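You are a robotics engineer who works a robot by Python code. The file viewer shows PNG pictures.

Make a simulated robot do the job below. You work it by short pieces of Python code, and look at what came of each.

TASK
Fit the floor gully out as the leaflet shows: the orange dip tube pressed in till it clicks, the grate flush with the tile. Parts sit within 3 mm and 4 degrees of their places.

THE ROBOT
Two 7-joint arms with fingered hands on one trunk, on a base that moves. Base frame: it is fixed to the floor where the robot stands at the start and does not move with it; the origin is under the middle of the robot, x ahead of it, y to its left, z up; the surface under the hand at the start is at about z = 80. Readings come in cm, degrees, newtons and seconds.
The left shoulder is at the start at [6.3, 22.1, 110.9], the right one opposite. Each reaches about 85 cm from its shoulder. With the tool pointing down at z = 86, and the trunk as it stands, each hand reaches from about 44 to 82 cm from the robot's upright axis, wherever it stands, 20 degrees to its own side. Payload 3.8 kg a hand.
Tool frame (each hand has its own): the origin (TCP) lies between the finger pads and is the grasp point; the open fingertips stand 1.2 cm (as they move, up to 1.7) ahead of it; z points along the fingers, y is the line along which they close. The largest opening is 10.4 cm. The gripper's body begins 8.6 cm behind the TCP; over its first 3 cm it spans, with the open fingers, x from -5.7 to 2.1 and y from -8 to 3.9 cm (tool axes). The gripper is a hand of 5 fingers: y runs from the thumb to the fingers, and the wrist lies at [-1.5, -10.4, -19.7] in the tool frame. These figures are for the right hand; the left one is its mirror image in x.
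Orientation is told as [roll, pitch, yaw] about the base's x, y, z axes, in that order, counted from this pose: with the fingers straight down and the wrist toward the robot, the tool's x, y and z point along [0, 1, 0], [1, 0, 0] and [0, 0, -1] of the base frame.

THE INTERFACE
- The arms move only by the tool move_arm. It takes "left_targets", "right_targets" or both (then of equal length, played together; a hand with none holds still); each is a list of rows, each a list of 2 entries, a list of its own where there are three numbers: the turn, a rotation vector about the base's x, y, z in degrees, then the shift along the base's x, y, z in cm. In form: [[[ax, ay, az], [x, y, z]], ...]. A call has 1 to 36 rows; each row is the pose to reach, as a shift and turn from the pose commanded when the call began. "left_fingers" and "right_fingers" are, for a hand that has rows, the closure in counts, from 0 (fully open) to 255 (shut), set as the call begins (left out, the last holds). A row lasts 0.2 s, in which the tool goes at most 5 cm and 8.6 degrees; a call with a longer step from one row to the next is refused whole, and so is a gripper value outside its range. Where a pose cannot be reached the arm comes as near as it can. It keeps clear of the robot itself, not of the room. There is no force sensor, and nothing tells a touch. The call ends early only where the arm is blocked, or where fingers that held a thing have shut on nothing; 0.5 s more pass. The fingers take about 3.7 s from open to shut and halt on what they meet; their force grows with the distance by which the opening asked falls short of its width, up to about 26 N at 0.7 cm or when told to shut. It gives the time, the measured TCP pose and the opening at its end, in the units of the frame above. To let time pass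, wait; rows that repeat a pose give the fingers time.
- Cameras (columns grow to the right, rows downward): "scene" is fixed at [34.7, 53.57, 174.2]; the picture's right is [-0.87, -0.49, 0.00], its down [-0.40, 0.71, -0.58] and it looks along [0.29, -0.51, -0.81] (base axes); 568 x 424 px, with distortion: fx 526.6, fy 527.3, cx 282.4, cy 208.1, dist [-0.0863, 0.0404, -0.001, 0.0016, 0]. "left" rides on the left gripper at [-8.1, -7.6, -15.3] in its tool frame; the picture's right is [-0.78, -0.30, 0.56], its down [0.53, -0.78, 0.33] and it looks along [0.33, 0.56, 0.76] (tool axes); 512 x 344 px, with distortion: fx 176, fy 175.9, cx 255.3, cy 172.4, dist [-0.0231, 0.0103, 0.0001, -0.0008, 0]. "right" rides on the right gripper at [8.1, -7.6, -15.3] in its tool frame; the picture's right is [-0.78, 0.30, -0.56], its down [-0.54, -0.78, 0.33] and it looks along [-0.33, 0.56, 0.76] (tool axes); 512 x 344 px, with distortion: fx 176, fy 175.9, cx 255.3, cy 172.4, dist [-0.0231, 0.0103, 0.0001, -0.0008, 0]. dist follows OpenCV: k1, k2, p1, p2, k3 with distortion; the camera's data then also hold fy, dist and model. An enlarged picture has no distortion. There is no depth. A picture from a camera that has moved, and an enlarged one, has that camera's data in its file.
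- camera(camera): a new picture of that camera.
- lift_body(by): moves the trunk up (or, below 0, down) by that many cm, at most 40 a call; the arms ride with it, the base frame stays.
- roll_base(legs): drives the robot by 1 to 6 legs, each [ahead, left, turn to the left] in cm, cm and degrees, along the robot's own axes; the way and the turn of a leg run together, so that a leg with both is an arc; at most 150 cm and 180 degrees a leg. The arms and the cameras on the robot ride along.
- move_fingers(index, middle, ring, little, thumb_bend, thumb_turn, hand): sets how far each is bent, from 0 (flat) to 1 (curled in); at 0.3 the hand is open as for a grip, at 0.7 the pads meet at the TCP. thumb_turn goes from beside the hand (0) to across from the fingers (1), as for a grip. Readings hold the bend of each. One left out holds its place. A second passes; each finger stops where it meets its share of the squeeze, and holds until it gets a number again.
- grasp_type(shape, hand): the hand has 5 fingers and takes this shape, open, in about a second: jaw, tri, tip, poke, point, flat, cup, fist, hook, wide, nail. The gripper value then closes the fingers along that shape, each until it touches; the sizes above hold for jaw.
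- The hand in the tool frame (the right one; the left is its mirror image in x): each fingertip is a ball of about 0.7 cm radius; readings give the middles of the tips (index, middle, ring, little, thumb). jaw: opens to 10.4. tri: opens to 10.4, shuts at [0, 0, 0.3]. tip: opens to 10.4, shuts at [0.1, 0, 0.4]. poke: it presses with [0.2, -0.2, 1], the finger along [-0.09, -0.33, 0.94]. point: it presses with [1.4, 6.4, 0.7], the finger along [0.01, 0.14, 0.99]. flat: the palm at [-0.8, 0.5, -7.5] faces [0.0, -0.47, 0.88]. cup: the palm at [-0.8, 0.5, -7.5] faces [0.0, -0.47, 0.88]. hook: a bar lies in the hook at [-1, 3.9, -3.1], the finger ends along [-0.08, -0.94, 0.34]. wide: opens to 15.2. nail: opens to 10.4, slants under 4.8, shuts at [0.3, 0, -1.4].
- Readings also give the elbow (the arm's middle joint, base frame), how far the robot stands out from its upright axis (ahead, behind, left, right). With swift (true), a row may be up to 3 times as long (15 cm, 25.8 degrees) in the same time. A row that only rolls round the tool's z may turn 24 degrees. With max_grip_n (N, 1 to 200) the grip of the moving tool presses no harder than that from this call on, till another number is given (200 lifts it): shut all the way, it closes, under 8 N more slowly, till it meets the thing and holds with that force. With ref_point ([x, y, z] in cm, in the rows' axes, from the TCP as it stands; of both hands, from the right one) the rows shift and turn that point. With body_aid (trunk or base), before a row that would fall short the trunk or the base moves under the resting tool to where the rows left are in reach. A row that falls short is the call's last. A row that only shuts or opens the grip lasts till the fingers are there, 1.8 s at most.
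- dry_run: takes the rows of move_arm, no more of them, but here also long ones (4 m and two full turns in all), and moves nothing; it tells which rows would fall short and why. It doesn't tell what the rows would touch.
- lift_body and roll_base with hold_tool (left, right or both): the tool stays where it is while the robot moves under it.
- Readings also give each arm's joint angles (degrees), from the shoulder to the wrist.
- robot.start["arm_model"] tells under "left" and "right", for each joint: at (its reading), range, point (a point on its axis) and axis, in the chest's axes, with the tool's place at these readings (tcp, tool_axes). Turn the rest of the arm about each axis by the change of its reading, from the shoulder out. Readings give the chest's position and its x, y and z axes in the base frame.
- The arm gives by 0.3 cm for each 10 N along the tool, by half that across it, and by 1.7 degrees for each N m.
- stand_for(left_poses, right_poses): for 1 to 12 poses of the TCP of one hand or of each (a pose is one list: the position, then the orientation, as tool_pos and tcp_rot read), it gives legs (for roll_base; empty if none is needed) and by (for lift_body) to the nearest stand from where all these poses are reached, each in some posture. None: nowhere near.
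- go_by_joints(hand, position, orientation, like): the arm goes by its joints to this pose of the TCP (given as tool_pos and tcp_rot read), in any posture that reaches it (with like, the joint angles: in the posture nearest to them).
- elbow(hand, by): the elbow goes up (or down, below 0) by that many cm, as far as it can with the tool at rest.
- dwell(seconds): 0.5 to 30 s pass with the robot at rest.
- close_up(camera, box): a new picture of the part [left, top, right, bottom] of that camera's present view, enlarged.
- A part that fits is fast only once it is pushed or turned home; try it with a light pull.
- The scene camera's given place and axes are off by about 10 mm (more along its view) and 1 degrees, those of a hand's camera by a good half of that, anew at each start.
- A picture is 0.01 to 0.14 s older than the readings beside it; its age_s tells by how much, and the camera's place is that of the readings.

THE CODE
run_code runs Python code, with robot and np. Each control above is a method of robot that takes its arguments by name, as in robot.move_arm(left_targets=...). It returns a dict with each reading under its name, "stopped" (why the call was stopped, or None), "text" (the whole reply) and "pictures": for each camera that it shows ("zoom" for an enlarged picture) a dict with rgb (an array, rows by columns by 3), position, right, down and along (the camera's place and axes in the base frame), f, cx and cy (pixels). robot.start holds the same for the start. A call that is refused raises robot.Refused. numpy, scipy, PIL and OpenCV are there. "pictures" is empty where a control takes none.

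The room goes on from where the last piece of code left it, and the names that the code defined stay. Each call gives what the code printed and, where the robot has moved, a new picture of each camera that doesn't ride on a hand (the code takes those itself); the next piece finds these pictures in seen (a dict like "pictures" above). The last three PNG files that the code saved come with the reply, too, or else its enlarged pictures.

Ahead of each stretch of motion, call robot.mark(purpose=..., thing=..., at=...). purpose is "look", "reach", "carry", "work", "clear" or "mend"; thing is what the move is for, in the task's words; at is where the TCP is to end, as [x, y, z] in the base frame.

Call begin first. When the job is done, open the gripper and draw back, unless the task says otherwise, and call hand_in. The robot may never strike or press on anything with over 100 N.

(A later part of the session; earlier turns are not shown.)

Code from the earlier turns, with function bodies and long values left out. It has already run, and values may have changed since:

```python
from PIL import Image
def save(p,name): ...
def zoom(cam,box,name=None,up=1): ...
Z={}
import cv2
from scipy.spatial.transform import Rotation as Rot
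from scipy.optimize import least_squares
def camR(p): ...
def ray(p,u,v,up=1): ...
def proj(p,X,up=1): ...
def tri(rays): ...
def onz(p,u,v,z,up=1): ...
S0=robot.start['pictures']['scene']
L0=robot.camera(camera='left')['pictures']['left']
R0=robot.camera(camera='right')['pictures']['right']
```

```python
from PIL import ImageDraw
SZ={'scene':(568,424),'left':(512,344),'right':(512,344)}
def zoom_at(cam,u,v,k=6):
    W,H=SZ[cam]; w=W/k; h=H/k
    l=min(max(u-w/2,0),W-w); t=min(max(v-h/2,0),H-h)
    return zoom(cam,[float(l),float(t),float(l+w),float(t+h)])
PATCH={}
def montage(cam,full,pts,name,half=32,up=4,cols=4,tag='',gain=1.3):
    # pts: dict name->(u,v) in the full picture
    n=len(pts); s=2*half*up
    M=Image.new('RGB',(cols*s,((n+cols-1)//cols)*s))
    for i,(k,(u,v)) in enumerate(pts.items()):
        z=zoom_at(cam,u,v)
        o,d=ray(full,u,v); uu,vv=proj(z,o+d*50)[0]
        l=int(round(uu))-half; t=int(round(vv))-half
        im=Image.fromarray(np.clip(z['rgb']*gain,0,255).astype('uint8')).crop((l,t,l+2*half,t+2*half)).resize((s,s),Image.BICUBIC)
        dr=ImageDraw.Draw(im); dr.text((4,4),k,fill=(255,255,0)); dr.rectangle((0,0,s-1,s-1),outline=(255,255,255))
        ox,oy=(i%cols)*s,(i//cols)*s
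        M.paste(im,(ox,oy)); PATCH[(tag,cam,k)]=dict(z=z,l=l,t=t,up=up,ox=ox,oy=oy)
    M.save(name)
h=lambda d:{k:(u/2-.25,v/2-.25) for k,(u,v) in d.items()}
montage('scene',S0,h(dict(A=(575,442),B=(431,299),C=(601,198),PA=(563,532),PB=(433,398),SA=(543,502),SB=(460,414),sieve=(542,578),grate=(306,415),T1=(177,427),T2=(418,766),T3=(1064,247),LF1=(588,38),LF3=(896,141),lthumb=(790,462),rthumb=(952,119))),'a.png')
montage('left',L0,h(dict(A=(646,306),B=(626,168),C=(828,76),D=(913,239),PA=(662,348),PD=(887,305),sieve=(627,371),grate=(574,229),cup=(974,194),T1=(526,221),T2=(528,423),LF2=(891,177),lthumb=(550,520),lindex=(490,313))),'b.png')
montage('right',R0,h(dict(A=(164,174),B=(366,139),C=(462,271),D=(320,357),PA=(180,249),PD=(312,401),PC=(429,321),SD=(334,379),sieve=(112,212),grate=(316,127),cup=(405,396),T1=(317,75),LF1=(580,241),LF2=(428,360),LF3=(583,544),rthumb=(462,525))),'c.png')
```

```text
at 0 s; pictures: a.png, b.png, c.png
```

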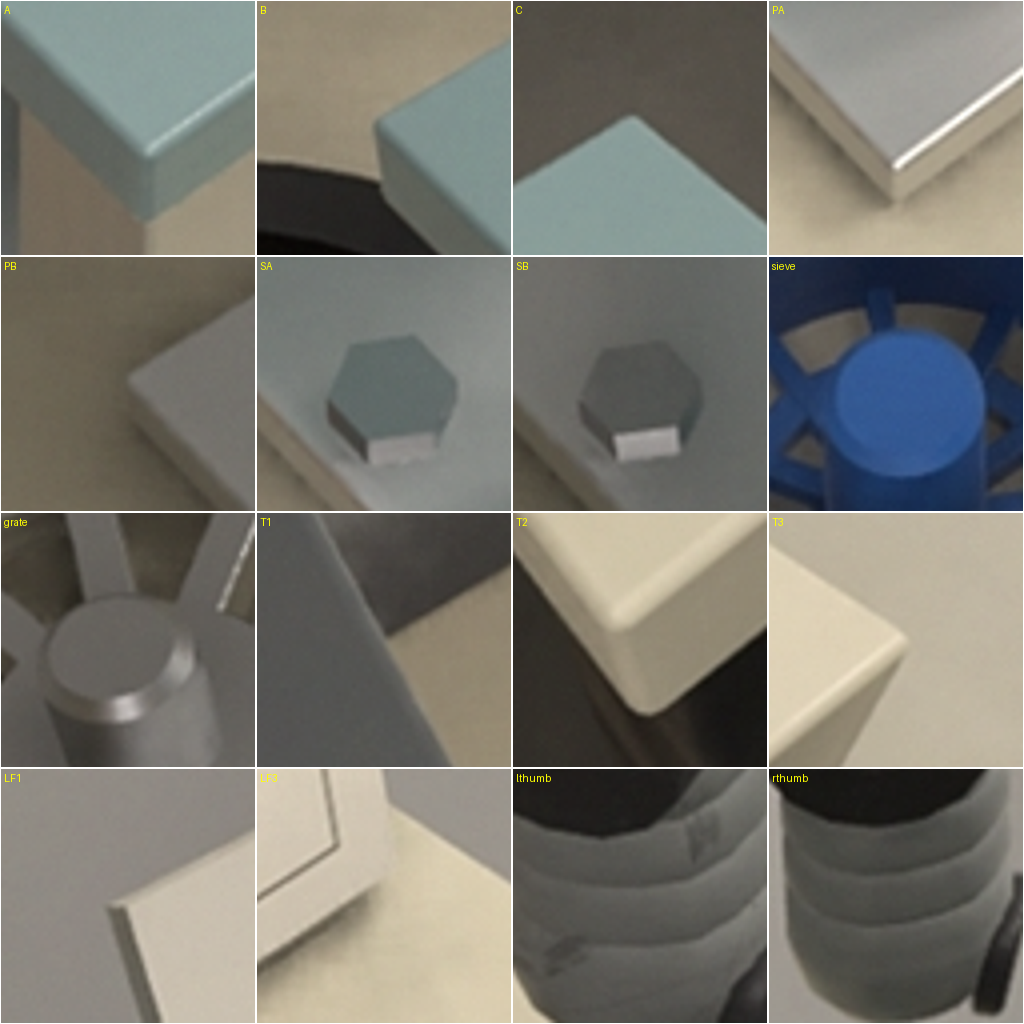

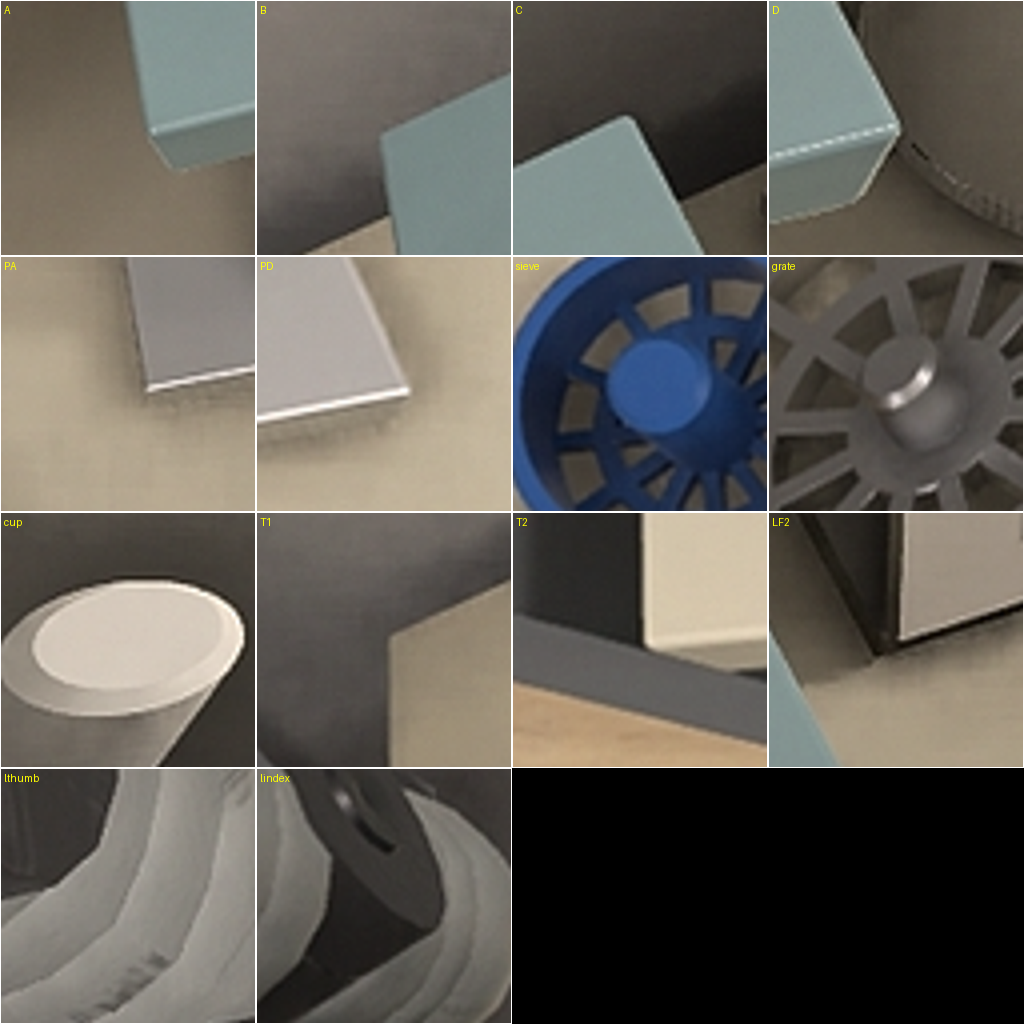

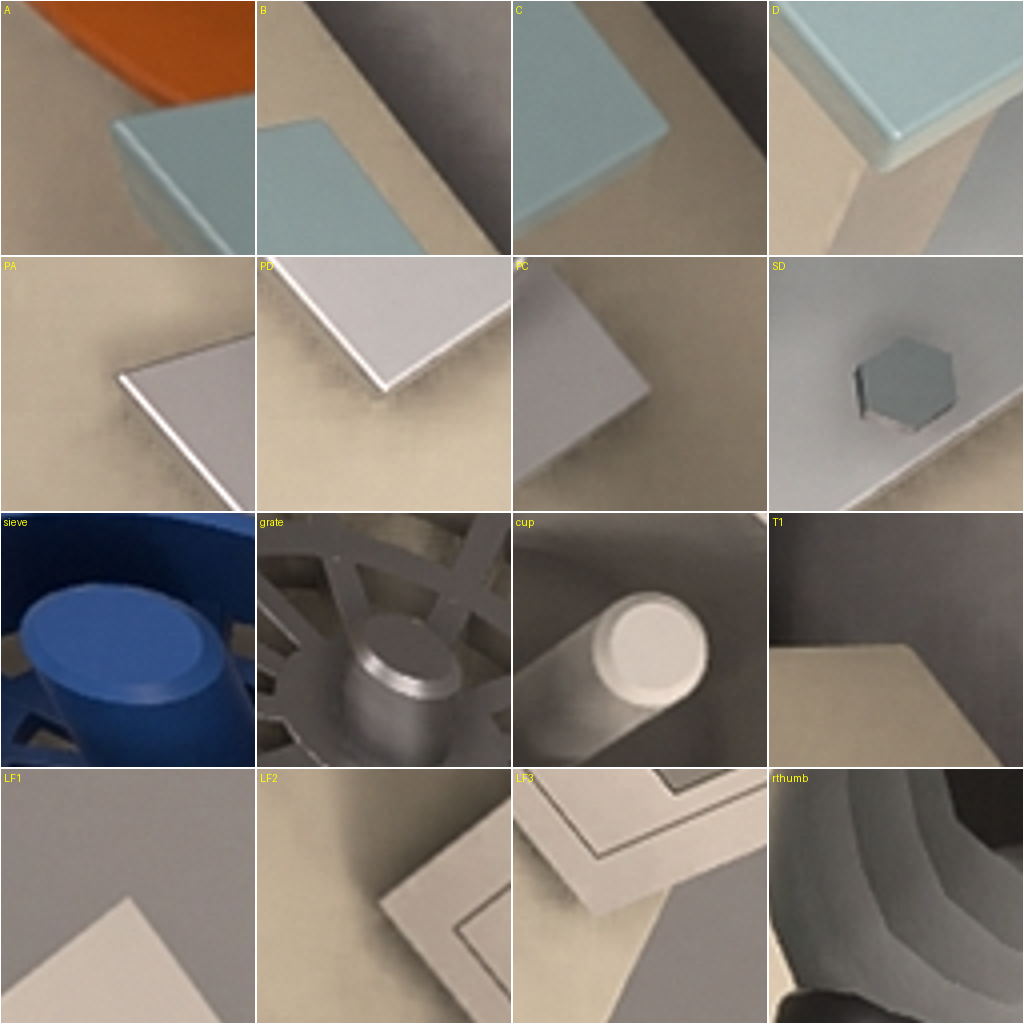

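```python
OBS=[]
def add_obs(cam,z,name,u,v,up=1,sig=1.0):
    o,d=ray(z,u,v,up); OBS.append(dict(cam=cam,pos=o,R=camR(z),d=camR(z)@d,name=name,sig=sig))
def pick(cam,d,tag=''):
    for k,(u,v) in d.items():
        P=PATCH[(tag,cam,k)]
        add_obs(cam,P['z'],k,P['l']+(u-P['ox']+.5)/P['up']-.5,P['t']+(v-P['oy']+.5)/P['up']-.5)
pick('scene',dict(A=(148,155),B=(376,124),C=(634,114),PA=(896,167),PB=(128,379),SA=(394,386),SB=(642,386),sieve=(910,396),grate=(115,648),T2=(617,624),T3=(905,637),LF1=(128,905),LF3i=(338,845)))
pick('left',dict(A=(151,134),B=(382,136),C=(629,114),D=(897,127),PA=(148,389),PD=(408,391),sieve=(656,384),grate=(896,366),cup=(128,638),T1=(390,638),T2=(647,643),LF2=(901,640)))
pick('right',dict(A=(114,123),B=(322,118),C=(670,127),D=(895,138),PA=(120,376),PD=(385,388),PC=(651,388),SD=(910,382),sieve=(118,635),grate=(408,646),cup=(655,647),T1=(907,644),LF1=(129,897),LF2=(380,903),LF3i=(598,857)))
CAL={c:np.zeros(6) for c in SZ}
PT={}
KNOWN={}   # name->(xyz,sigma)
SAMEZ=[['A','B','C','D'],['PA','PB','PC','PD'],['T1','T2','T3'],['SA','SB','SD','SC']]
def corr(cam,pos,R,c=None):
    c=CAL[cam] if c is None else c
    return pos+R.T@c[3:], Rot.from_rotvec(np.radians(c[:3])).as_matrix().T@R
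def cc(cam,p):
    q=dict(p); pos,R=corr(cam,np.array(p['position'],float),camR(p)); q['position']=pos; q['right'],q['down'],q['along']=R; return q
def BA(verbose=True):
    from collections import Counter
    cnt=Counter(o['name'] for o in OBS)
    names=[n for n in cnt if cnt[n]>=2 or n in KNOWN]
    obs=[o for o in OBS if o['name'] in names]
    cams=list(SZ)
    x0=[CAL[c] for c in cams]
    for n in names:
        x0.append(PT[n] if n in PT else KNOWN[n][0] if n in KNOWN else tri([(o['pos'],o['R'].T@o['d']) for o in obs if o['name']==n])[0])
    # per-view noise for hand cams
    views=sorted({(o['cam'],tuple(np.round(o['pos'],1))) for o in obs if o['cam']!='scene'})
    x0=np.concatenate(x0+[np.zeros(6*len(views))]); nb=18+3*len(names)
    def f(x,parts=False):
        C={c:x[6*i:6*i+6] for i,c in enumerate(cams)}; P={n:x[18+3*i:21+3*i] for i,n in enumerate(names)}
        V={v:x[nb+6*i:nb+6*i+6] for i,v in enumerate(views)}
        r=[];cache={}
        for o in obs:
            key=(o['cam'],tuple(np.round(o['pos'],1)))
            if key not in cache: cache[key]=corr(o['cam'],o['pos'],o['R'],C[o['cam']]+V.get(key,0))
            pos,R=cache[key]
            v=R@(P[o['name']]-pos); e=np.cross(v,o['d'])
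            r.append(e/(0.035*o['sig']))
        if parts: return C,P,V,r
        r.append(C['scene']/np.array([1,1,1,1,1,1.5]))
        for c in['left','right']: r.append(C[c]/np.array([.6,.6,.6,.55,.55,.8]))
        for v in views: r.append(V[v]/np.array([.08,.08,.08,.04,.04,.04]))
        for g in SAMEZ:
            zs=np.array([P[n][2] for n in g if n in P])
            if len(zs)>1: r.append((zs-zs.mean())/0.03)
        for n in KNOWN:
            if n in P: r.append((P[n]-KNOWN[n][0])/KNOWN[n][1])
        return np.concatenate(r)
    s=least_squares(f,x0,loss='soft_l1',f_scale=2)
    C,P,V,r=f(s.x,True); CAL.update(C); PT.update(P)
    sd=np.sqrt(np.diag(np.linalg.inv(s.jac.T@s.jac)))
    if verbose:
        for i,c in enumerate(cams): print(c,C[c],'+-',sd[6*i:6*i+6])
        for i,n in enumerate(names): print(n,P[n],'+-',sd[18+3*i:21+3*i],[ (o['cam'][0],round(float(np.linalg.norm(e)*.035*o['sig']),2)) for o,e in zip(obs,r) if o['name']==n])
BA()
for a,b in['AB','BC','CD','DA']: print(a,b,np.linalg.norm(PT[a]-PT[b]))
R_DOWN=np.array([[0,1,0],[1,0,0],[0,0,-1.]]).T
def toolR(rpy): return Rot.from_euler('xyz',rpy,degrees=True).as_matrix()@R_DOWN
def tips(r,hand): return np.array(r[hand+'_tool_pos'])+np.array(r[hand+'_fingertips'])@toolR(r[hand+'_tcp_rot']).T
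ims=[]
for cam,full,hand,idx,k in[('scene',S0,'left',4,12),('scene',S0,'right',4,12),('scene',S0,'left',1,12),('scene',S0,'right',0,12),('left',L0,'left',4,6),('right',R0,'right',4,6)]:
    T=tips(robot.start,hand); u,v=proj(cc(cam,full),T[idx])[0]
    z=zoom_at(cam,u,v,k); q=cc(cam,z); im=z['rgb'].copy()
    for t in T:
        a,b=proj(q,t)[0]; rad=0.7*q['f']/((t-q['position'])@q['along'])
        cv2.circle(im,(int(a),int(b)),int(rad),(255,0,0),1)
    ims.append(cv2.resize(im,(512,382)))
Image.fromarray(np.vstack([np.hstack(ims[:2]),np.hstack(ims[2:4]),np.hstack(ims[4:])])).save('a.png')
```

```text
Traceback (most recent call last):
  File "code8", line 9, in <module>
    pick('scene',dict(A=(148,155),B=(376,124),C=(634,114),PA=(896,167),PB=(128,379),SA=(394,386),SB=(642,386),sieve=(910,396),grate=(115,648),T2=(617,624),T3=(905,637),LF1=(128,905),LF3i=(338,845)))
    ~~~~^^^^^^^^^^^^^^^^^^^^^^^^^^^^^^^^^^^^^^^^^^^^^^^^^^^^^^^^^^^^^^^^^^^^^^^^^^^^^^^^^^^^^^^^^^^^^^^^^^^^^^^^^^^^^^^^^^^^^^^^^^^^^^^^^^^^^^^^^^^^^^^^^^^^^^^^^^^^^^^^^^^^^^^^^^^^^^^^^^^^^^^^^^^^^^
  File "code8", line 7, in pick
    P=PATCH[(tag,cam,k)]
      ~~~~~^^^^^^^^^^^^^
KeyError: ('', 'scene', 'LF3i')
at 0 s; pictures: none, as the robot has not moved
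```

```python
OBS=[]
pick('scene',dict(A=(148,155),B=(376,124),C=(634,114),PA=(896,167),PB=(128,379),SA=(394,386),SB=(642,386),sieve=(910,396),grate=(115,648),T2=(617,624),T3=(905,637),LF1=(128,905),LF3=(338,845)))
pick('left',dict(A=(151,134),B=(382,136),C=(629,114),D=(897,127),PA=(148,389),PD=(408,391),sieve=(656,384),grate=(896,366),cup=(128,638),T1=(390,638),T2=(647,643),LF2=(901,640)))
pick('right',dict(A=(114,123),B=(322,118),C=(670,127),D=(895,138),PA=(120,376),PD=(385,388),PC=(651,388),SD=(910,382),sieve=(118,635),grate=(408,646),cup=(655,647),T1=(907,644),LF1=(129,897),LF2=(380,903),LF3=(598,857)))
CAL={c:np.zeros(6) for c in SZ}
PT={}
KNOWN={}   # name->(xyz,sigma)
SAMEZ=[['A','B','C','D'],['PA','PB','PC','PD'],['T1','T2','T3'],['SA','SB','SD','SC']]
def corr(cam,pos,R,c=None):
    c=CAL[cam] if c is None else c
    return pos+R.T@c[3:], Rot.from_rotvec(np.radians(c[:3])).as_matrix().T@R
def cc(cam,p):
    q=dict(p); pos,R=corr(cam,np.array(p['position'],float),camR(p)); q['position']=pos; q['right'],q['down'],q['along']=R; return q
def BA(verbose=True):
    from collections import Counter
    cnt=Counter(o['name'] for o in OBS)
    names=[n for n in cnt if cnt[n]>=2 or n in KNOWN]
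    obs=[o for o in OBS if o['name'] in names]
    cams=list(SZ)
    x0=[CAL[c] for c in cams]
    for n in names:
        x0.append(PT[n] if n in PT else KNOWN[n][0] if n in KNOWN else tri([(o['pos'],o['R'].T@o['d']) for o in obs if o['name']==n])[0])
    views=sorted({(o['cam'],tuple(np.round(o['pos'],1))) for o in obs if o['cam']!='scene'})
    x0=np.concatenate(x0+[np.zeros(6*len(views))]); nb=18+3*len(names)
    keys=[(o['cam'],tuple(np.round(o['pos'],1))) for o in obs]
    def f(x,parts=False):
        C={c:x[6*i:6*i+6] for i,c in enumerate(cams)}; P={n:x[18+3*i:21+3*i] for i,n in enumerate(names)}
        V={v:x[nb+6*i:nb+6*i+6] for i,v in enumerate(views)}
        cache={};vs=[]
        for o,key in zip(obs,keys):
            if key not in cache: cache[key]=corr(o['cam'],o['pos'],o['R'],C[o['cam']]+V.get(key,0))
            pos,R=cache[key]
            vs.append(R@(P[o['name']]-pos))
        r=list(np.cross(np.array(vs),np.array([o['d'] for o in obs]))/(0.035*np.array([o['sig'] for o in obs]))[:,None])
        if parts: return C,P,V,r
        r.append(C['scene']/np.array([1,1,1,1,1,1.5]))
        for c in['left','right']: r.append(C[c]/np.array([.6,.6,.6,.55,.55,.8]))
        for v in views: r.append(V[v]/np.array([.08,.08,.08,.04,.04,.04]))
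        for g in SAMEZ:
            zs=np.array([P[n][2] for n in g if n in P])
            if len(zs)>1: r.append((zs-zs.mean())/0.03)
        for n in KNOWN:
            if n in P: r.append((P[n]-KNOWN[n][0])/KNOWN[n][1])
        return np.concatenate(r)
    s=least_squares(f,x0,loss='soft_l1',f_scale=2,max_nfev=40)
    C,P,V,r=f(s.x,True); CAL.update(C); PT.update(P)
    sd=np.sqrt(np.diag(np.linalg.inv(s.jac.T@s.jac)))
    if verbose:
        for i,c in enumerate(cams): print(c,C[c],'+-',sd[6*i:6*i+6])
        for i,n in enumerate(names): print(n,P[n],'+-',sd[18+3*i:21+3*i],' '.join('%s%.2f'%(o['cam'][0],np.linalg.norm(e)*.035*o['sig']) for o,e in zip(obs,r) if o['name']==n))
        for v in views: print(v[0],np.array(v[1]),V[v])
BA()
for a,b in['AB','BC','CD','DA']: print(a,b,np.linalg.norm(PT[a]-PT[b]))
R_DOWN=np.array([[0,1,0],[1,0,0],[0,0,-1.]]).T
def toolR(rpy): return Rot.from_euler('xyz',rpy,degrees=True).as_matrix()@R_DOWN
def tips(r,hand): return np.array(r[hand+'_tool_pos'])+np.array(r[hand+'_fingertips'])@toolR(r[hand+'_tcp_rot']).T
ims=[]
for cam,full,hand,idx,k in[('scene',S0,'left',4,12),('scene',S0,'right',4,12),('scene',S0,'left',1,12),('scene',S0,'right',0,12),('left',L0,'left',4,6),('right',R0,'right',4,6)]:
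    T=tips(robot.start,hand); u,v=proj(cc(cam,full),T[idx])[0]
    z=zoom_at(cam,u,v,k); Z[('tip',cam,hand,idx)]=z; q=cc(cam,z); im=z['rgb'].copy()
    for t in T:
        a,b=proj(q,t)[0]; rad=0.7*q['f']/((t-q['position'])@q['along'])
        cv2.circle(im,(int(a),int(b)),int(rad),(255,0,0),1)
    ims.append(cv2.resize(im,(512,382)))
Image.fromarray(np.vstack([np.hstack(ims[:2]),np.hstack(ims[2:4]),np.hstack(ims[4:])])).save('a.png')
```

```text
scene [-1.12  0.67  0.77 -0.39  1.27  0.88] +- [0.17 0.31 0.35 0.69 0.58 1.18]
left [-0.99 -0.29  0.26  0.32  0.01  0.18] +- [0.27 0.24 0.32 0.42 0.4  0.53]
right [-0.   -0.15  0.05  0.34 -0.2  -0.87] +- [0.26 0.25 0.33 0.46 0.44 0.59]
A [57.72  9.13 95.41] +- [0.64 0.46 0.99] s0.01 l0.01 r0.01
B [78.1   1.03 95.42] +- [0.98 0.5  0.99] s0.01 l0.01 r0.02
C [ 69.98 -19.34  95.41] +- [0.86 0.64 0.99] s0.00 l0.00 r0.00
PA [58.34 10.53 80.36] +- [0.67 0.48 1.25] s0.01 l0.00 r0.01
sieve [57.29 16.48 82.37] +- [0.66 0.52 1.22] s0.01 l0.03 r0.03
grate [88.64 11.71 81.88] +- [1.19 0.59 1.23] s0.01 l0.02 r0.01
T2 [59.06 36.59 79.77] +- [0.7  0.81 1.27] s0.01 l0.01
LF1 [ 76.78 -29.08 106.41] +- [0.99 0.78 0.82] s0.00 r0.00
LF3 [ 48.07 -62.18  80.56] +- [0.77 1.7  1.59] s0.00 r0.00
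D [ 49.61 -11.21  95.41] +- [0.56 0.51 0.99] l0.01 r0.01
PD [ 49.12 -12.6   80.36] +- [0.57 0.54 1.25] l0.00 r0.00
cup [ 53.86 -22.2   85.99] +- [0.64 0.66 1.16] l0.01 r0.01
T1 [101.73  19.69  79.77] +- [1.46 0.71 1.27] l0.01 r0.01
LF2 [ 62.96 -23.56  80.3 ] +- [0.78 0.7  1.26] l0.00 r0.00
left [ 36.7   9.8 134.5] [-0.01 -0.    0.    0.    0.    0.  ]
right [ 37.2 -13.9 131.6] [-0. -0.  0.  0. -0. -0.]
A B 21.928239328792458
B C 21.931470480333704
C D 21.930055021767092
D A 21.89641769191446
at 0 s; pictures: a.png
```

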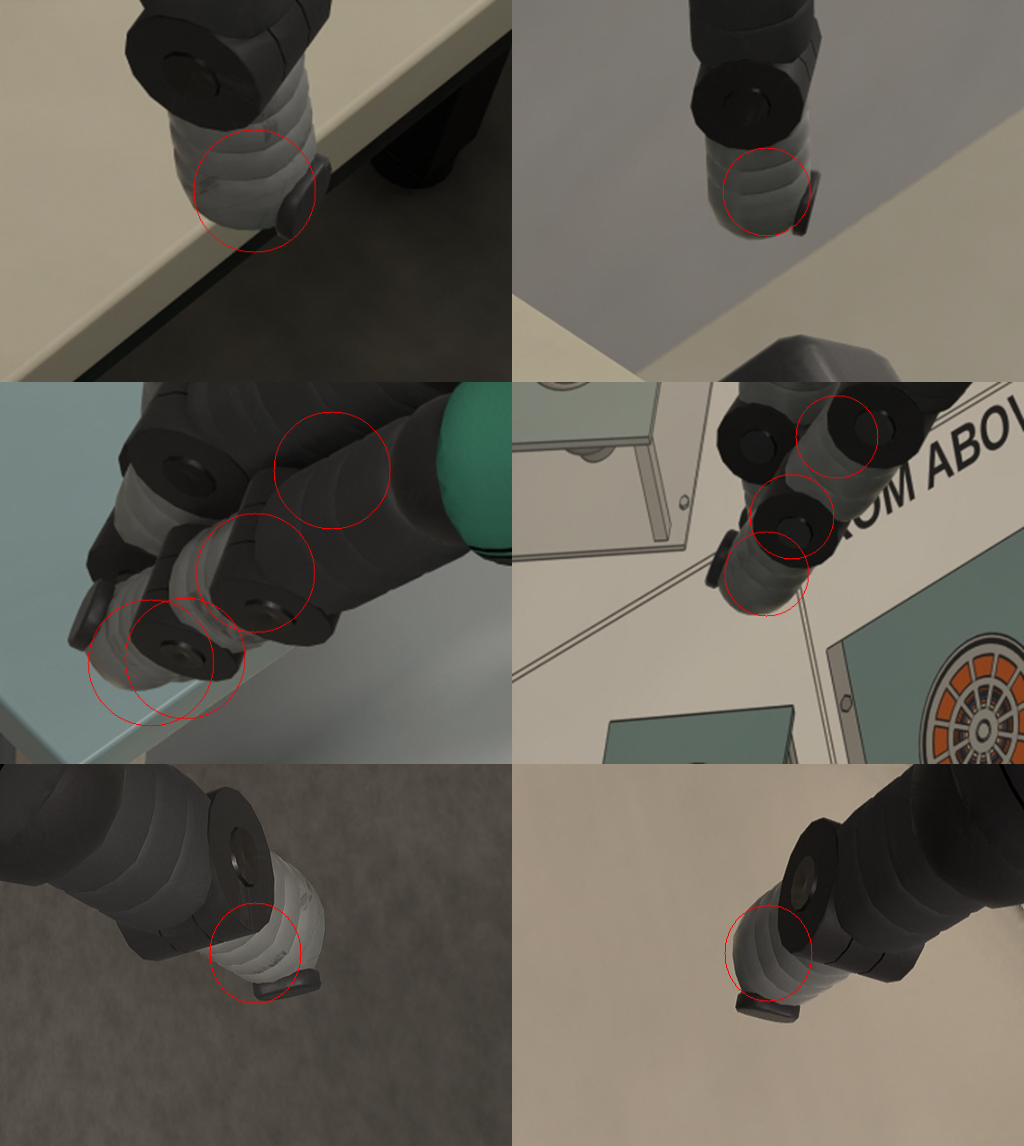

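```python
def tipobs(cam,hand,idx,zi,u,v):
    z=Z[('tip',cam,hand,zi)]; H,W=z['rgb'].shape[:2]
    n='tip0_%s%d'%(hand,idx); KNOWN[n]=(tips(robot.start,hand)[idx],0.1)
    add_obs(cam,z,n,u*W/512,v*H/382,sig=2.5)
tipobs('scene','left',4,4,250,170);tipobs('scene','right',4,4,249,194);tipobs('scene','right',0,0,252,191)
tipobs('left','left',4,4,277,162);tipobs('right','right',4,4,266,184)
BA()
for a,b in['AB','BC','CD','DA']: print(a,b,np.linalg.norm(PT[a]-PT[b]))
G=np.mean([PT[k] for k in 'ABCD'],0);print(G)
```

```text
scene [-1.13  0.67  0.7  -0.46  1.45  0.33] +- [0.16 0.22 0.2  0.3  0.25 0.45]
left [-1.03 -0.31  0.21 -0.01  0.24 -0.  ] +- [0.19 0.2  0.18 0.13 0.13 0.14]
right [ 0.04 -0.18  0.    0.23 -0.29 -1.22] +- [0.18 0.21 0.2  0.13 0.14 0.15]
A [57.6   9.46 95.55] +- [0.18 0.12 0.26] s0.01 l0.01 r0.01
B [78.04  1.37 95.56] +- [0.31 0.16 0.26] s0.01 l0.01 r0.02
C [ 69.92 -19.06  95.55] +- [0.24 0.21 0.26] s0.00 l0.00 r0.01
PA [58.2  10.87 80.47] +- [0.24 0.15 0.37] s0.01 l0.00 r0.01
sieve [57.15 16.83 82.49] +- [0.23 0.16 0.36] s0.01 l0.03 r0.03
grate [88.57 12.09 82.  ] +- [0.44 0.2  0.38] s0.01 l0.02 r0.01
T2 [58.89 37.   79.88] +- [0.28 0.27 0.4 ] s0.01 l0.01
LF1 [ 76.76 -28.82 106.57] +- [0.27 0.26 0.23] s0.00 r0.00
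LF3 [ 47.97 -61.92  80.78] +- [0.29 1.05 0.99] s0.00 r0.00
D [ 49.49 -10.94  95.55] +- [0.13 0.14 0.26] l0.01 r0.01
PD [ 48.99 -12.33  80.47] +- [0.17 0.16 0.37] l0.00 r0.00
cup [ 53.76 -21.94  86.11] +- [0.18 0.2  0.34] l0.01 r0.01
T1 [101.69  20.11  79.88] +- [0.6  0.26 0.4 ] l0.01 r0.01
LF2 [ 62.87 -23.3   80.41] +- [0.25 0.23 0.39] l0.01 r0.01
tip0_left4 [ 38.49  18.2  118.93] +- [0.09 0.1  0.09] s0.01 l0.02
tip0_right4 [ 39.02 -21.79 116.04] +- [0.08 0.09 0.09] s0.03 r0.02
tip0_right0 [ 50.73 -21.22 115.98] +- [0.08 0.09 0.09] s0.01
left [ 36.7   9.8 134.5] [-0.01 -0.01  0.   -0.    0.   -0.  ]
right [ 37.2 -13.9 131.6] [ 0. -0.  0.  0. -0. -0.]
A B 21.98265514238176
B C 21.990130988184692
C D 21.988091692038957
D A 21.956074936206
[63.76 -4.79 95.55]
at 0 s; pictures: none, as the robot has not moved
```

```python
def fitcirc(views,c=None,z=None,r=None,x0=None):
    # views: list of (cam, pic, up, pts)
    rs=[]
    for cam,p,up,pts in views:
        q=cc(cam,p); rs+=[ray(q,u,v,up) for u,v in pts]
    O=np.array([a for a,b in rs]);D=np.array([b for a,b in rs])
    def full(x):
        x=x.copy()
        if c is not None: x[:2]=c[:2]
        if z is not None: x[2]=z
        if r is not None: x[3]=r
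        return x
    def f(x):
        x=full(x); P=O+D*((x[2]-O[:,2])/D[:,2])[:,None]
        return np.linalg.norm(P[:,:2]-x[:2],axis=1)-x[3]
    s=least_squares(f,np.array(x0,float)); return full(s.x),round(float(np.sqrt(np.mean(s.fun**2))),3)
def g3(s,l,r,**k):
    return fitcirc([('scene',Z['s_gul'],2,s),('left',Z['l_gul'],2,l),('right',Z['r_gul'],2,r)],x0=[*G,5],**k)
print('rim',g3([(200,460),(563,177),(926,455),(530,730)],[(137,460),(620,97),(876,275),(400,644)],[(190,275),(425,88),(857,440),(620,622)]))
print('rim in top',g3([(218,460),(563,189)],[(600,112),(160,450)],[(435,100),(213,280)],c=G))
print('rim in low',g3([(228,460),(563,199)],[(600,122),(167,450)],[(435,110),(220,280)],c=G))
print('seat inner',g3([(263,470),(560,243),(860,480)],[(197,460),(590,165),(798,330)],[(256,315),(460,150)],c=G))
print('bore',g3([(273,470),(560,258),(850,480)],[(205,460),(590,178),(788,330)],[(265,315),(460,163),(790,430)],c=G))
print('sh out',g3([(560,393),(330,480),(790,490)],[(570,296),(240,520)],[(450,268),(748,490)],c=G))
print('sh in',g3([(555,426),(322,570),(775,540)],[(550,328),(270,530),(730,440)],[(455,298),(713,500),(300,390)],c=G))
print('bottom',g3([(530,643)],[(550,497),(385,548)],[(430,447),(640,565),(340,467)],c=G))
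print('outlet',g3([],[(530,569),(450,590)],[(455,519),(556,575)],c=G))
for n,a,b in[('top',(570,499),(614,394)),('knee',(564,611),(582,487)),('foot',(561,672),(580,532))]:
    X,e=tri([ray(cc('scene',Z['s_gul']),*a,2),ray(cc('left',Z['l_gul']),*b,2)]);print(n,X,e,np.linalg.norm((X-G)[:2]),np.degrees(np.arctan2(*(X-G)[1::-1])))
print('end',onz(cc('left',Z['l_gul']),565,560,X[2],2)-G)
print('r rib foot',onz(cc('right',Z['r_gul']),492,487,X[2],2)-G)
def c2(l,r,**k): return fitcirc([('left',Z['l_cup'],2,l),('right',Z['r_cup'],2,r)],x0=[*PT['cup'],3],**k)
print('cup rim',c2([(446,305),(760,135),(967,250),(660,423)],[(403,320),(525,202),(648,325),(530,445)]))
print('cup rim in',c2([(469,305),(760,149),(936,250),(660,408)],[(416,320),(525,214),(636,325),(530,433)]))
print('cup post',c2([(666,243),(787,225),(715,266)],[(518,310),(575,310),(546,282),(546,339)],c=PT['cup']))
print('cup bottom',c2([(570,563),(400,520),(750,520)],[(349,370),(470,479),(385,445)],c=PT['cup']))
def p3(s,l,r,x0,sk='s_tube',**k): return fitcirc([('scene',Z[sk],2,s),('left',Z['l_parts'],2,l),('right',Z['r_parts'],2,r)],x0=x0,**k)
T,e=p3([(192,240),(340,107),(487,230),(340,361)],[(359,365),(466,342),(420,302),(405,407)],[(354,150),(425,108),(562,203),(490,243)],[69,15,86,3]);print('collar top',T,e)
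print('collar in',p3([(214,240),(340,127),(467,230),(340,344)],[(366,365),(458,342)],[(368,150),(425,118),(549,203),(490,235)],T,c=T))
print('flange',p3([(97,290),(350,62),(596,265),(330,495)],[(335,390),(445,280),(518,345)],[(280,165),(385,95),(600,185)],T))
print('ledge in',p3([(255,275),(345,193),(437,270)],[],[(403,190),(450,166)],T,c=T))
print('ledge out',p3([(228,265),(345,166)],[],[(385,180),(440,150)],T,c=T))
print('collar bottom',p3([(340,397),(250,370),(440,360)],[(415,418)],[],T,c=T))
print('tube bottom',p3([(360,322)],[],[],T,c=T,z=79.9))
Sv,e=p3([(728,650),(848,538),(969,650),(848,757)],[(490,580),(540,533)],[(74,420),(155,372),(280,440),(200,494)],[57,17,82,2]);print('sieve top',Sv,e)
print('sieve in',p3([(745,650),(848,551),(952,650),(848,741)],[],[],Sv,c=Sv,z=Sv[2]))
print('sieve bot',p3([(848,789),(780,768),(920,765)],[(550,635)],[(210,517)],Sv,c=Sv))
print('sieve post',p3([(817,628),(881,628)],[],[],Sv,c=PT['sieve'],z=PT['sieve'][2]-.1))
Gr,e=p3([(108,600),(360,393),(573,560),(330,768)],[(290,165),(400,56),(459,105)],[(737,100),(810,54),(950,115)],[88,12,81,5],'s_ring');print('grate',Gr,e)
print('grate post',p3([(303,550),(360,548)],[],[],Gr,'s_ring',c=PT['grate'],z=PT['grate'][2]-.1))
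print('grate hub',p3([(280,580),(400,575),(340,626)],[],[],Gr,'s_ring',c=PT['grate']))
for zz in[81,81.5,82,82.5,83]:
    print('ring',p3([(612,205),(810,53),(800,342),(680,95),(680,305),(920,295)],[],[],[84,-4,82,5],'s_ring',z=zz),p3([(651,215),(810,80),(790,313),(900,105),(700,120),(920,258)],[],[],[84,-4,82,5],'s_ring',z=zz))
```

```text
rim (array([63.77, -4.81, 95.54,  6.24]), 0.013)
rim in top (array([63.76, -4.79, 95.64,  5.85]), 0.054)
rim in low (array([63.76, -4.79, 95.52,  5.72]), 0.043)
seat inner (array([63.76, -4.79, 95.01,  5.14]), 0.014)
bore (array([63.76, -4.79, 94.8 ,  4.99]), 0.016)
sh out (array([63.76, -4.79, 91.21,  4.97]), 0.042)
sh in (array([63.76, -4.79, 91.13,  4.24]), 0.021)
bottom (array([63.76, -4.79, 99.17,  6.66]), 0.535)
outlet (array([63.76, -4.79, 97.53,  6.3 ]), 0.191)
top [65.46 -8.64 89.11] [0.01, 0.01] 4.206078493402666 -66.11300536221763
knee [64.98 -7.55 87.29] [0.01, 0.01] 3.014121427619016 -66.20114689149538
foot [64.94 -7.43 85.63] [0.02, 0.02] 2.891796297456414 -65.85149353720291
end [ 0.78 -2.02 -9.92]
r rib foot [ 2.61  1.18 -9.92]
cup rim (array([ 53.77, -21.96,  84.72,   2.89]), 0.002)
cup rim in (array([ 53.77, -21.96,  84.71,   2.6 ]), 0.011)
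cup post (array([ 53.76, -21.94,  85.99,   0.66]), 0.016)
cup bottom (array([ 53.76, -21.94,  80.06,   2.91]), 0.023)
collar top [68.91 15.95 86.69  2.86] 0.027
collar in (array([68.91, 15.95, 86.64,  2.46]), 0.021)
flange (array([68.88, 15.97, 85.14,  4.9 ]), 0.058)
ledge in (array([68.91, 15.95, 85.2 ,  1.78]), 0.025)
ledge out (array([68.91, 15.95, 85.38,  2.29]), 0.04)
collar bottom (array([68.91, 15.95, 85.4 ,  2.92]), 0.036)
tube bottom (array([68.91, 15.95, 79.9 ,  1.85]), 0.0)
sieve top [57.21 16.81 81.46  2.37] 0.023
sieve in (array([57.21, 16.81, 81.46,  2.04]), 0.016)
sieve bot (array([57.21, 16.81, 80.03,  2.37]), 0.016)
sieve post (array([57.15, 16.83, 82.39,  0.62]), 0.018)
grate [88.6  12.06 80.55  5.68] 0.04
grate post (array([88.57, 12.09, 81.9 ,  0.7 ]), 0.017)
grate hub (array([88.57, 12.09, 80.62,  1.48]), 0.032)
ring (array([85.06, -3.29, 81.  ,  4.8 ]), 0.09) (array([85.  , -3.22, 81.  ,  3.88]), 0.03)
ring (array([84.78, -2.97, 81.5 ,  4.77]), 0.09) (array([84.72, -2.91, 81.5 ,  3.86]), 0.029)
ring (array([84.51, -2.66, 82.  ,  4.75]), 0.089) (array([84.45, -2.59, 82.  ,  3.84]), 0.029)
ring (array([84.24, -2.34, 82.5 ,  4.72]), 0.089) (array([84.18, -2.28, 82.5 ,  3.82]), 0.029)
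ring (array([83.96, -2.03, 83.  ,  4.7 ]), 0.088) (array([83.9 , -1.97, 83.  ,  3.8 ]), 0.029)
at 0 s; pictures: none, as the robot has not moved
```

```python
z=zoom('scene',[172,140,242,192]);Z['s_ring2']=z
def show(z,name,up=2,gamma=1.0):
    a=(255*(z['rgb']/255.)**gamma).astype('uint8'); im=Image.fromarray(a); im.resize((im.width*up,im.height*up),Image.LANCZOS).save(name)
show(z,'a.png',2,0.6)
show(zoom('right',[205,110,345,280]),'b.png',2,0.8)
show(zoom('scene',[380,0,450,40]),'c.png',2,0.8)
```

```text
at 0 s; pictures: a.png, b.png, c.png
```

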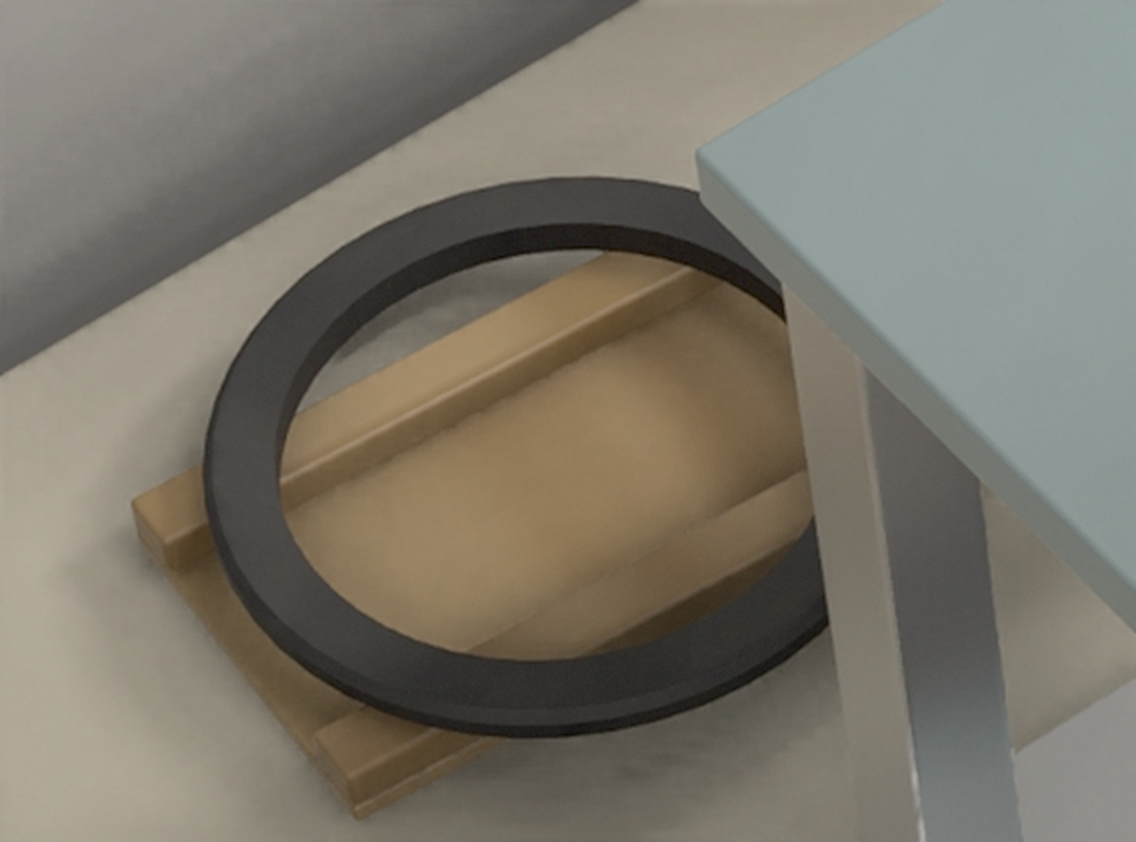

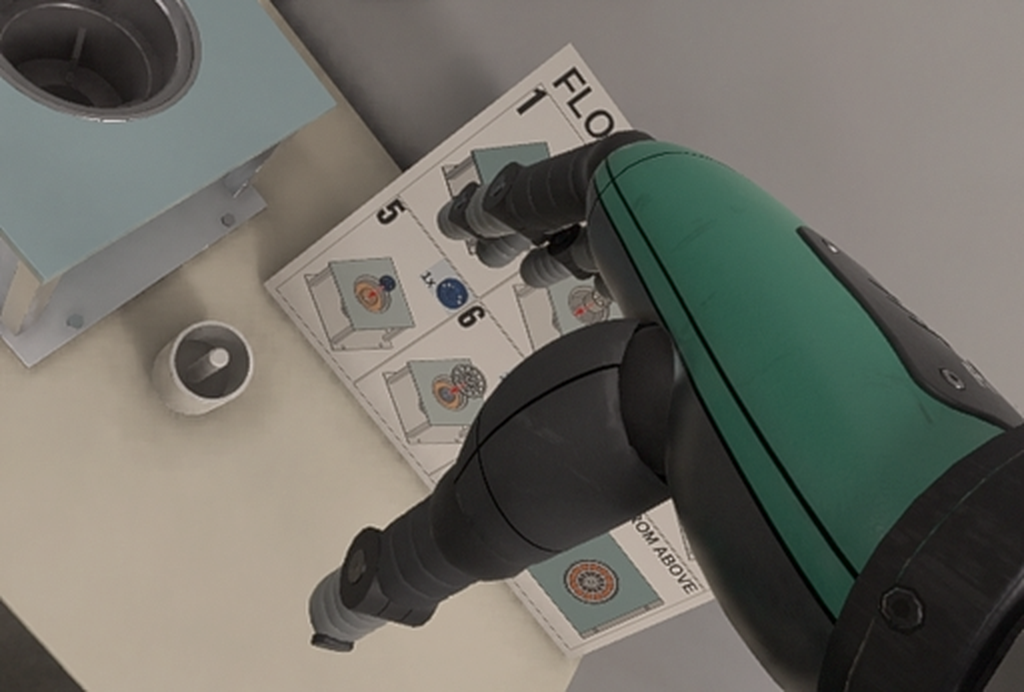

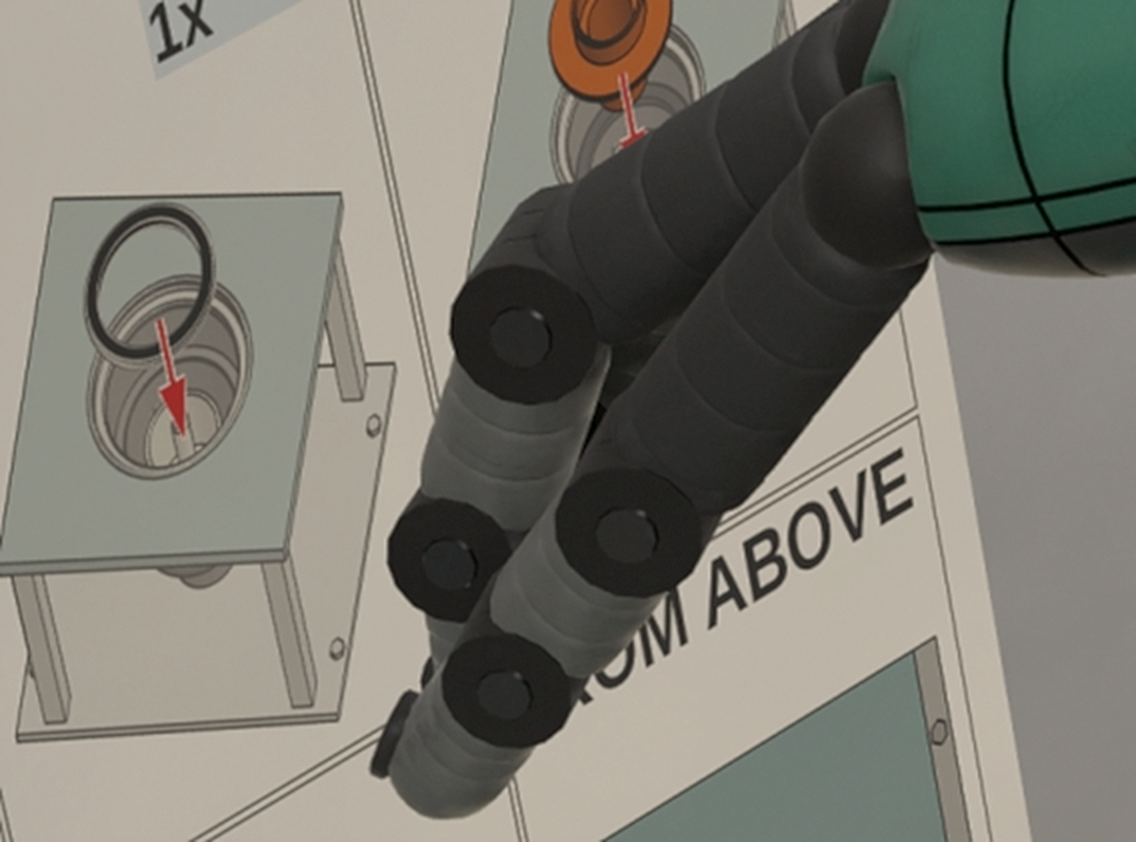

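```python
Z['s_lh']=zoom('scene',[280,135,420,240]);show(Z['s_lh'],'a.png',2,0.6)
Z['s_rh']=zoom('scene',[398,0,498,75]);show(Z['s_rh'],'b.png',2,0.6)
Z['r_rh']=zoom('right',[180,130,400,278]);show(Z['r_rh'],'c.png',2,0.6)
```

```text
at 0 s; pictures: a.png, b.png, c.png
```

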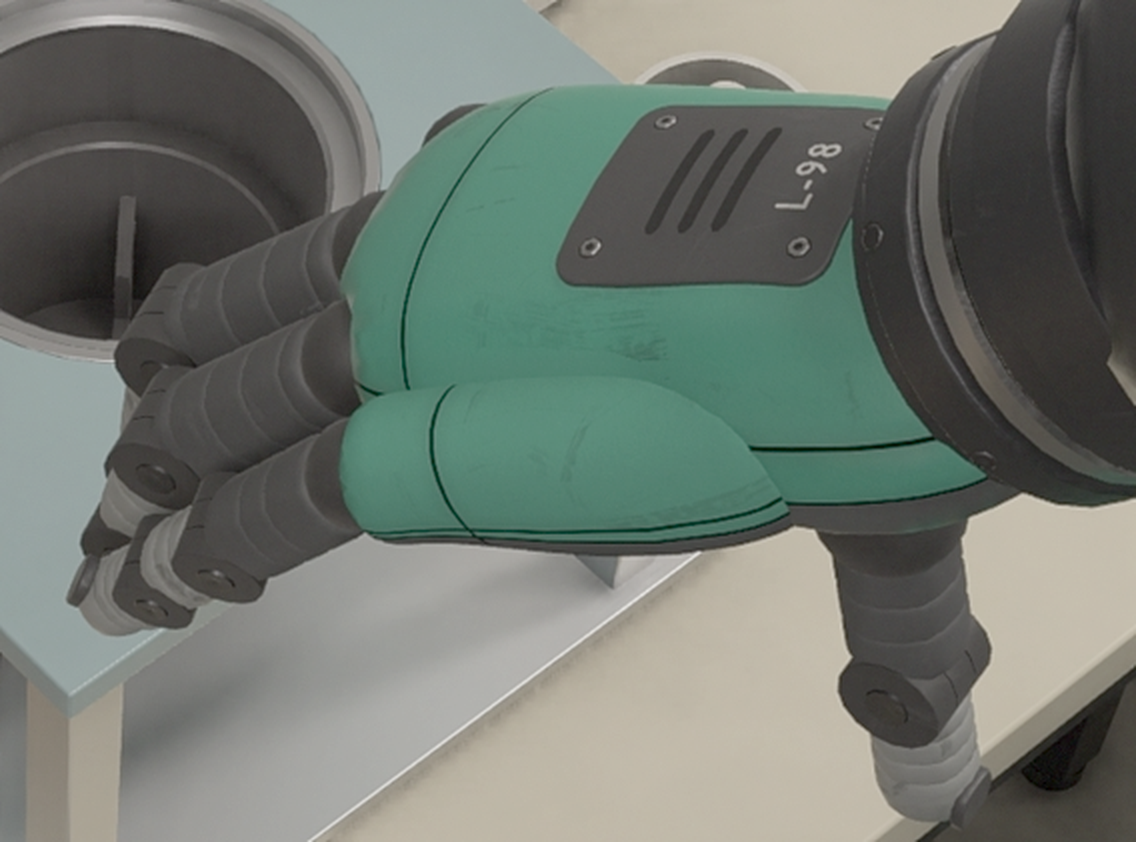

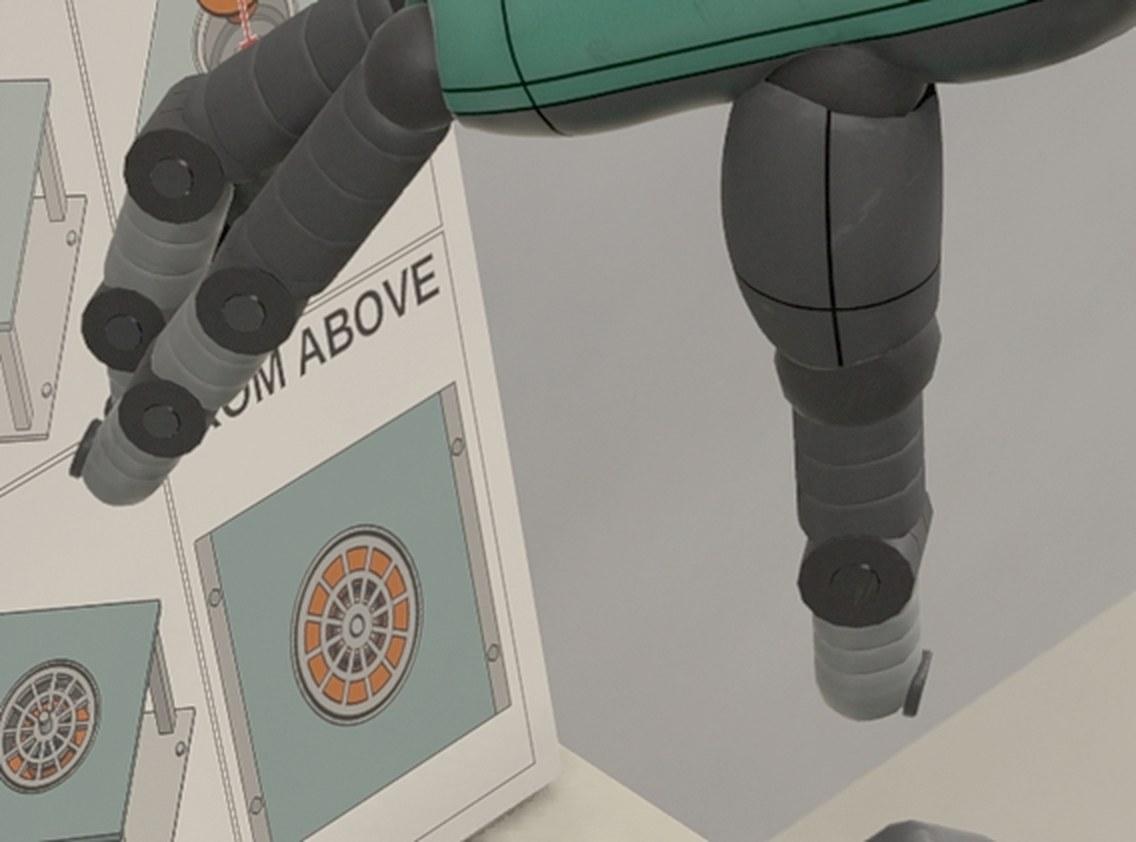

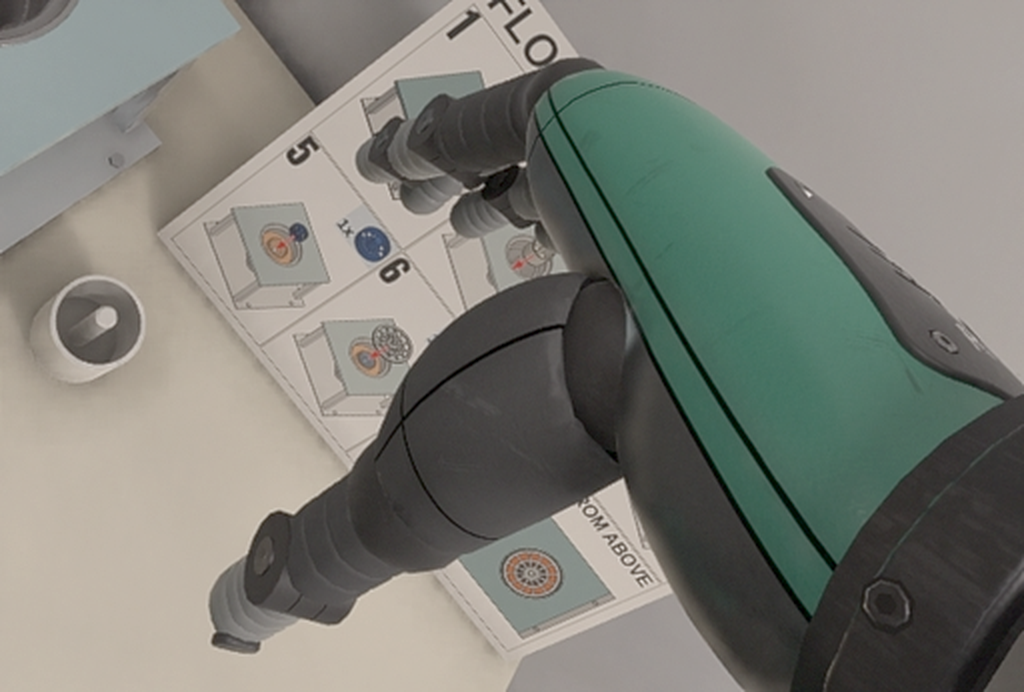

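```python
def ray_tool(cam,p,u,v,r,hand,up=2):
    o,d=ray(cc(cam,p),u,v,up); R=toolR(r[hand+'_tcp_rot']); return R.T@(o-np.array(r[hand+'_tool_pos'])),R.T@d
def onx(od,x): o,d=od; return o+d*(x-o[0])/d[0]
st=robot.start
S=lambda u,v:ray_tool('scene',Z['s_rh'],u,v,st,'right'); Rr=lambda u,v:ray_tool('right',Z['r_rh'],u,v,st,'right'); SL=lambda u,v:ray_tool('scene',Z['s_lh'],u,v,st,'left')
print('idx PIP',tri([S(243,312),Rr(424,127)]),'DIP',tri([S(160,421),Rr(381,143)]),'MCP',onx(S(420,70),1.1))
print('thumb IP',tri([S(855,582),Rr(263,556)]),'MCP',tri([S(858,355),Rr(425,505)]),'CMC',tri([S(835,100),Rr(600,370)]))
print('mid PIP',onx(S(171,177),-0.1),'DIP',onx(S(122,329),-0.25))
print('little PIP',onx(SL(215,578),5.2),'DIP',onx(SL(151,608),5.05),'MCP',onx(SL(350,475),4.7))
print('ring PIP',onx(SL(153,478),3.75),'MCP',onx(SL(340,355),2.9), 'mid MCP',onx(SL(365,250),1.0))
print('wall/table', onz(cc('scene',S0),300,98,80), onz(cc('scene',S0),262,88,0))
for hand,poses in[('left',[[84.6,-2.8,82,0,0,-90],[63.8,-4.8,91,0,0,-90]]),('left',[[84.6,-2.8,82,0,0,-60],[63.8,-4.8,91,0,0,-60]]),('left',[[88.6,12,81.5,0,0,-20],[63.8,-4.8,97,0,0,-30]]),('right',[[53.8,-22,85,0,0,0],[63.8,-4.8,91,0,0,0],[63.8,-4.8,104,0,0,0]])]:
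    print(robot.stand_for(**{hand+'_poses':poses})['text'])
```

```text
idx PIP (array([ 1.52,  4.43, -3.44]), [0.06, 0.06]) DIP (array([ 1.34,  5.3 , -1.05]), [0.06, 0.06]) MCP [ 1.1   2.92 -7.85]
thumb IP (array([ 1.08, -5.36, -1.93]), [0.03, 0.03]) MCP (array([-0.07, -4.11, -4.79]), [0.05, 0.05]) CMC (array([ 0.73, -2.71, -9.03]), [0.05, 0.05])
mid PIP [-0.1   6.36 -4.21] DIP [-0.25  6.59 -1.32]
little PIP [ 5.2   3.96 -5.02] DIP [ 5.05  5.01 -3.34] MCP [ 4.7   2.29 -7.98]
ring PIP [ 3.75  5.68 -4.55] MCP [ 2.9   3.31 -7.96] mid MCP [ 1.    3.84 -7.9 ]
wall/table [ 77.01 -33.9   80.  ] [ 132.5  -107.46    0.  ]
legs: [[22.5, 0.0, 0.0], [0.0, 0.0, -15.0]]
by: -10.0
legs: [[22.5, 0.0, 0.0]]
by: -10.0
legs: [[22.5, 0.0, 0.0]]
by: -10.0
legs: [[7.5, 0.0, 0.0]]
by: 0.0
at 0 s; pictures: scene
```

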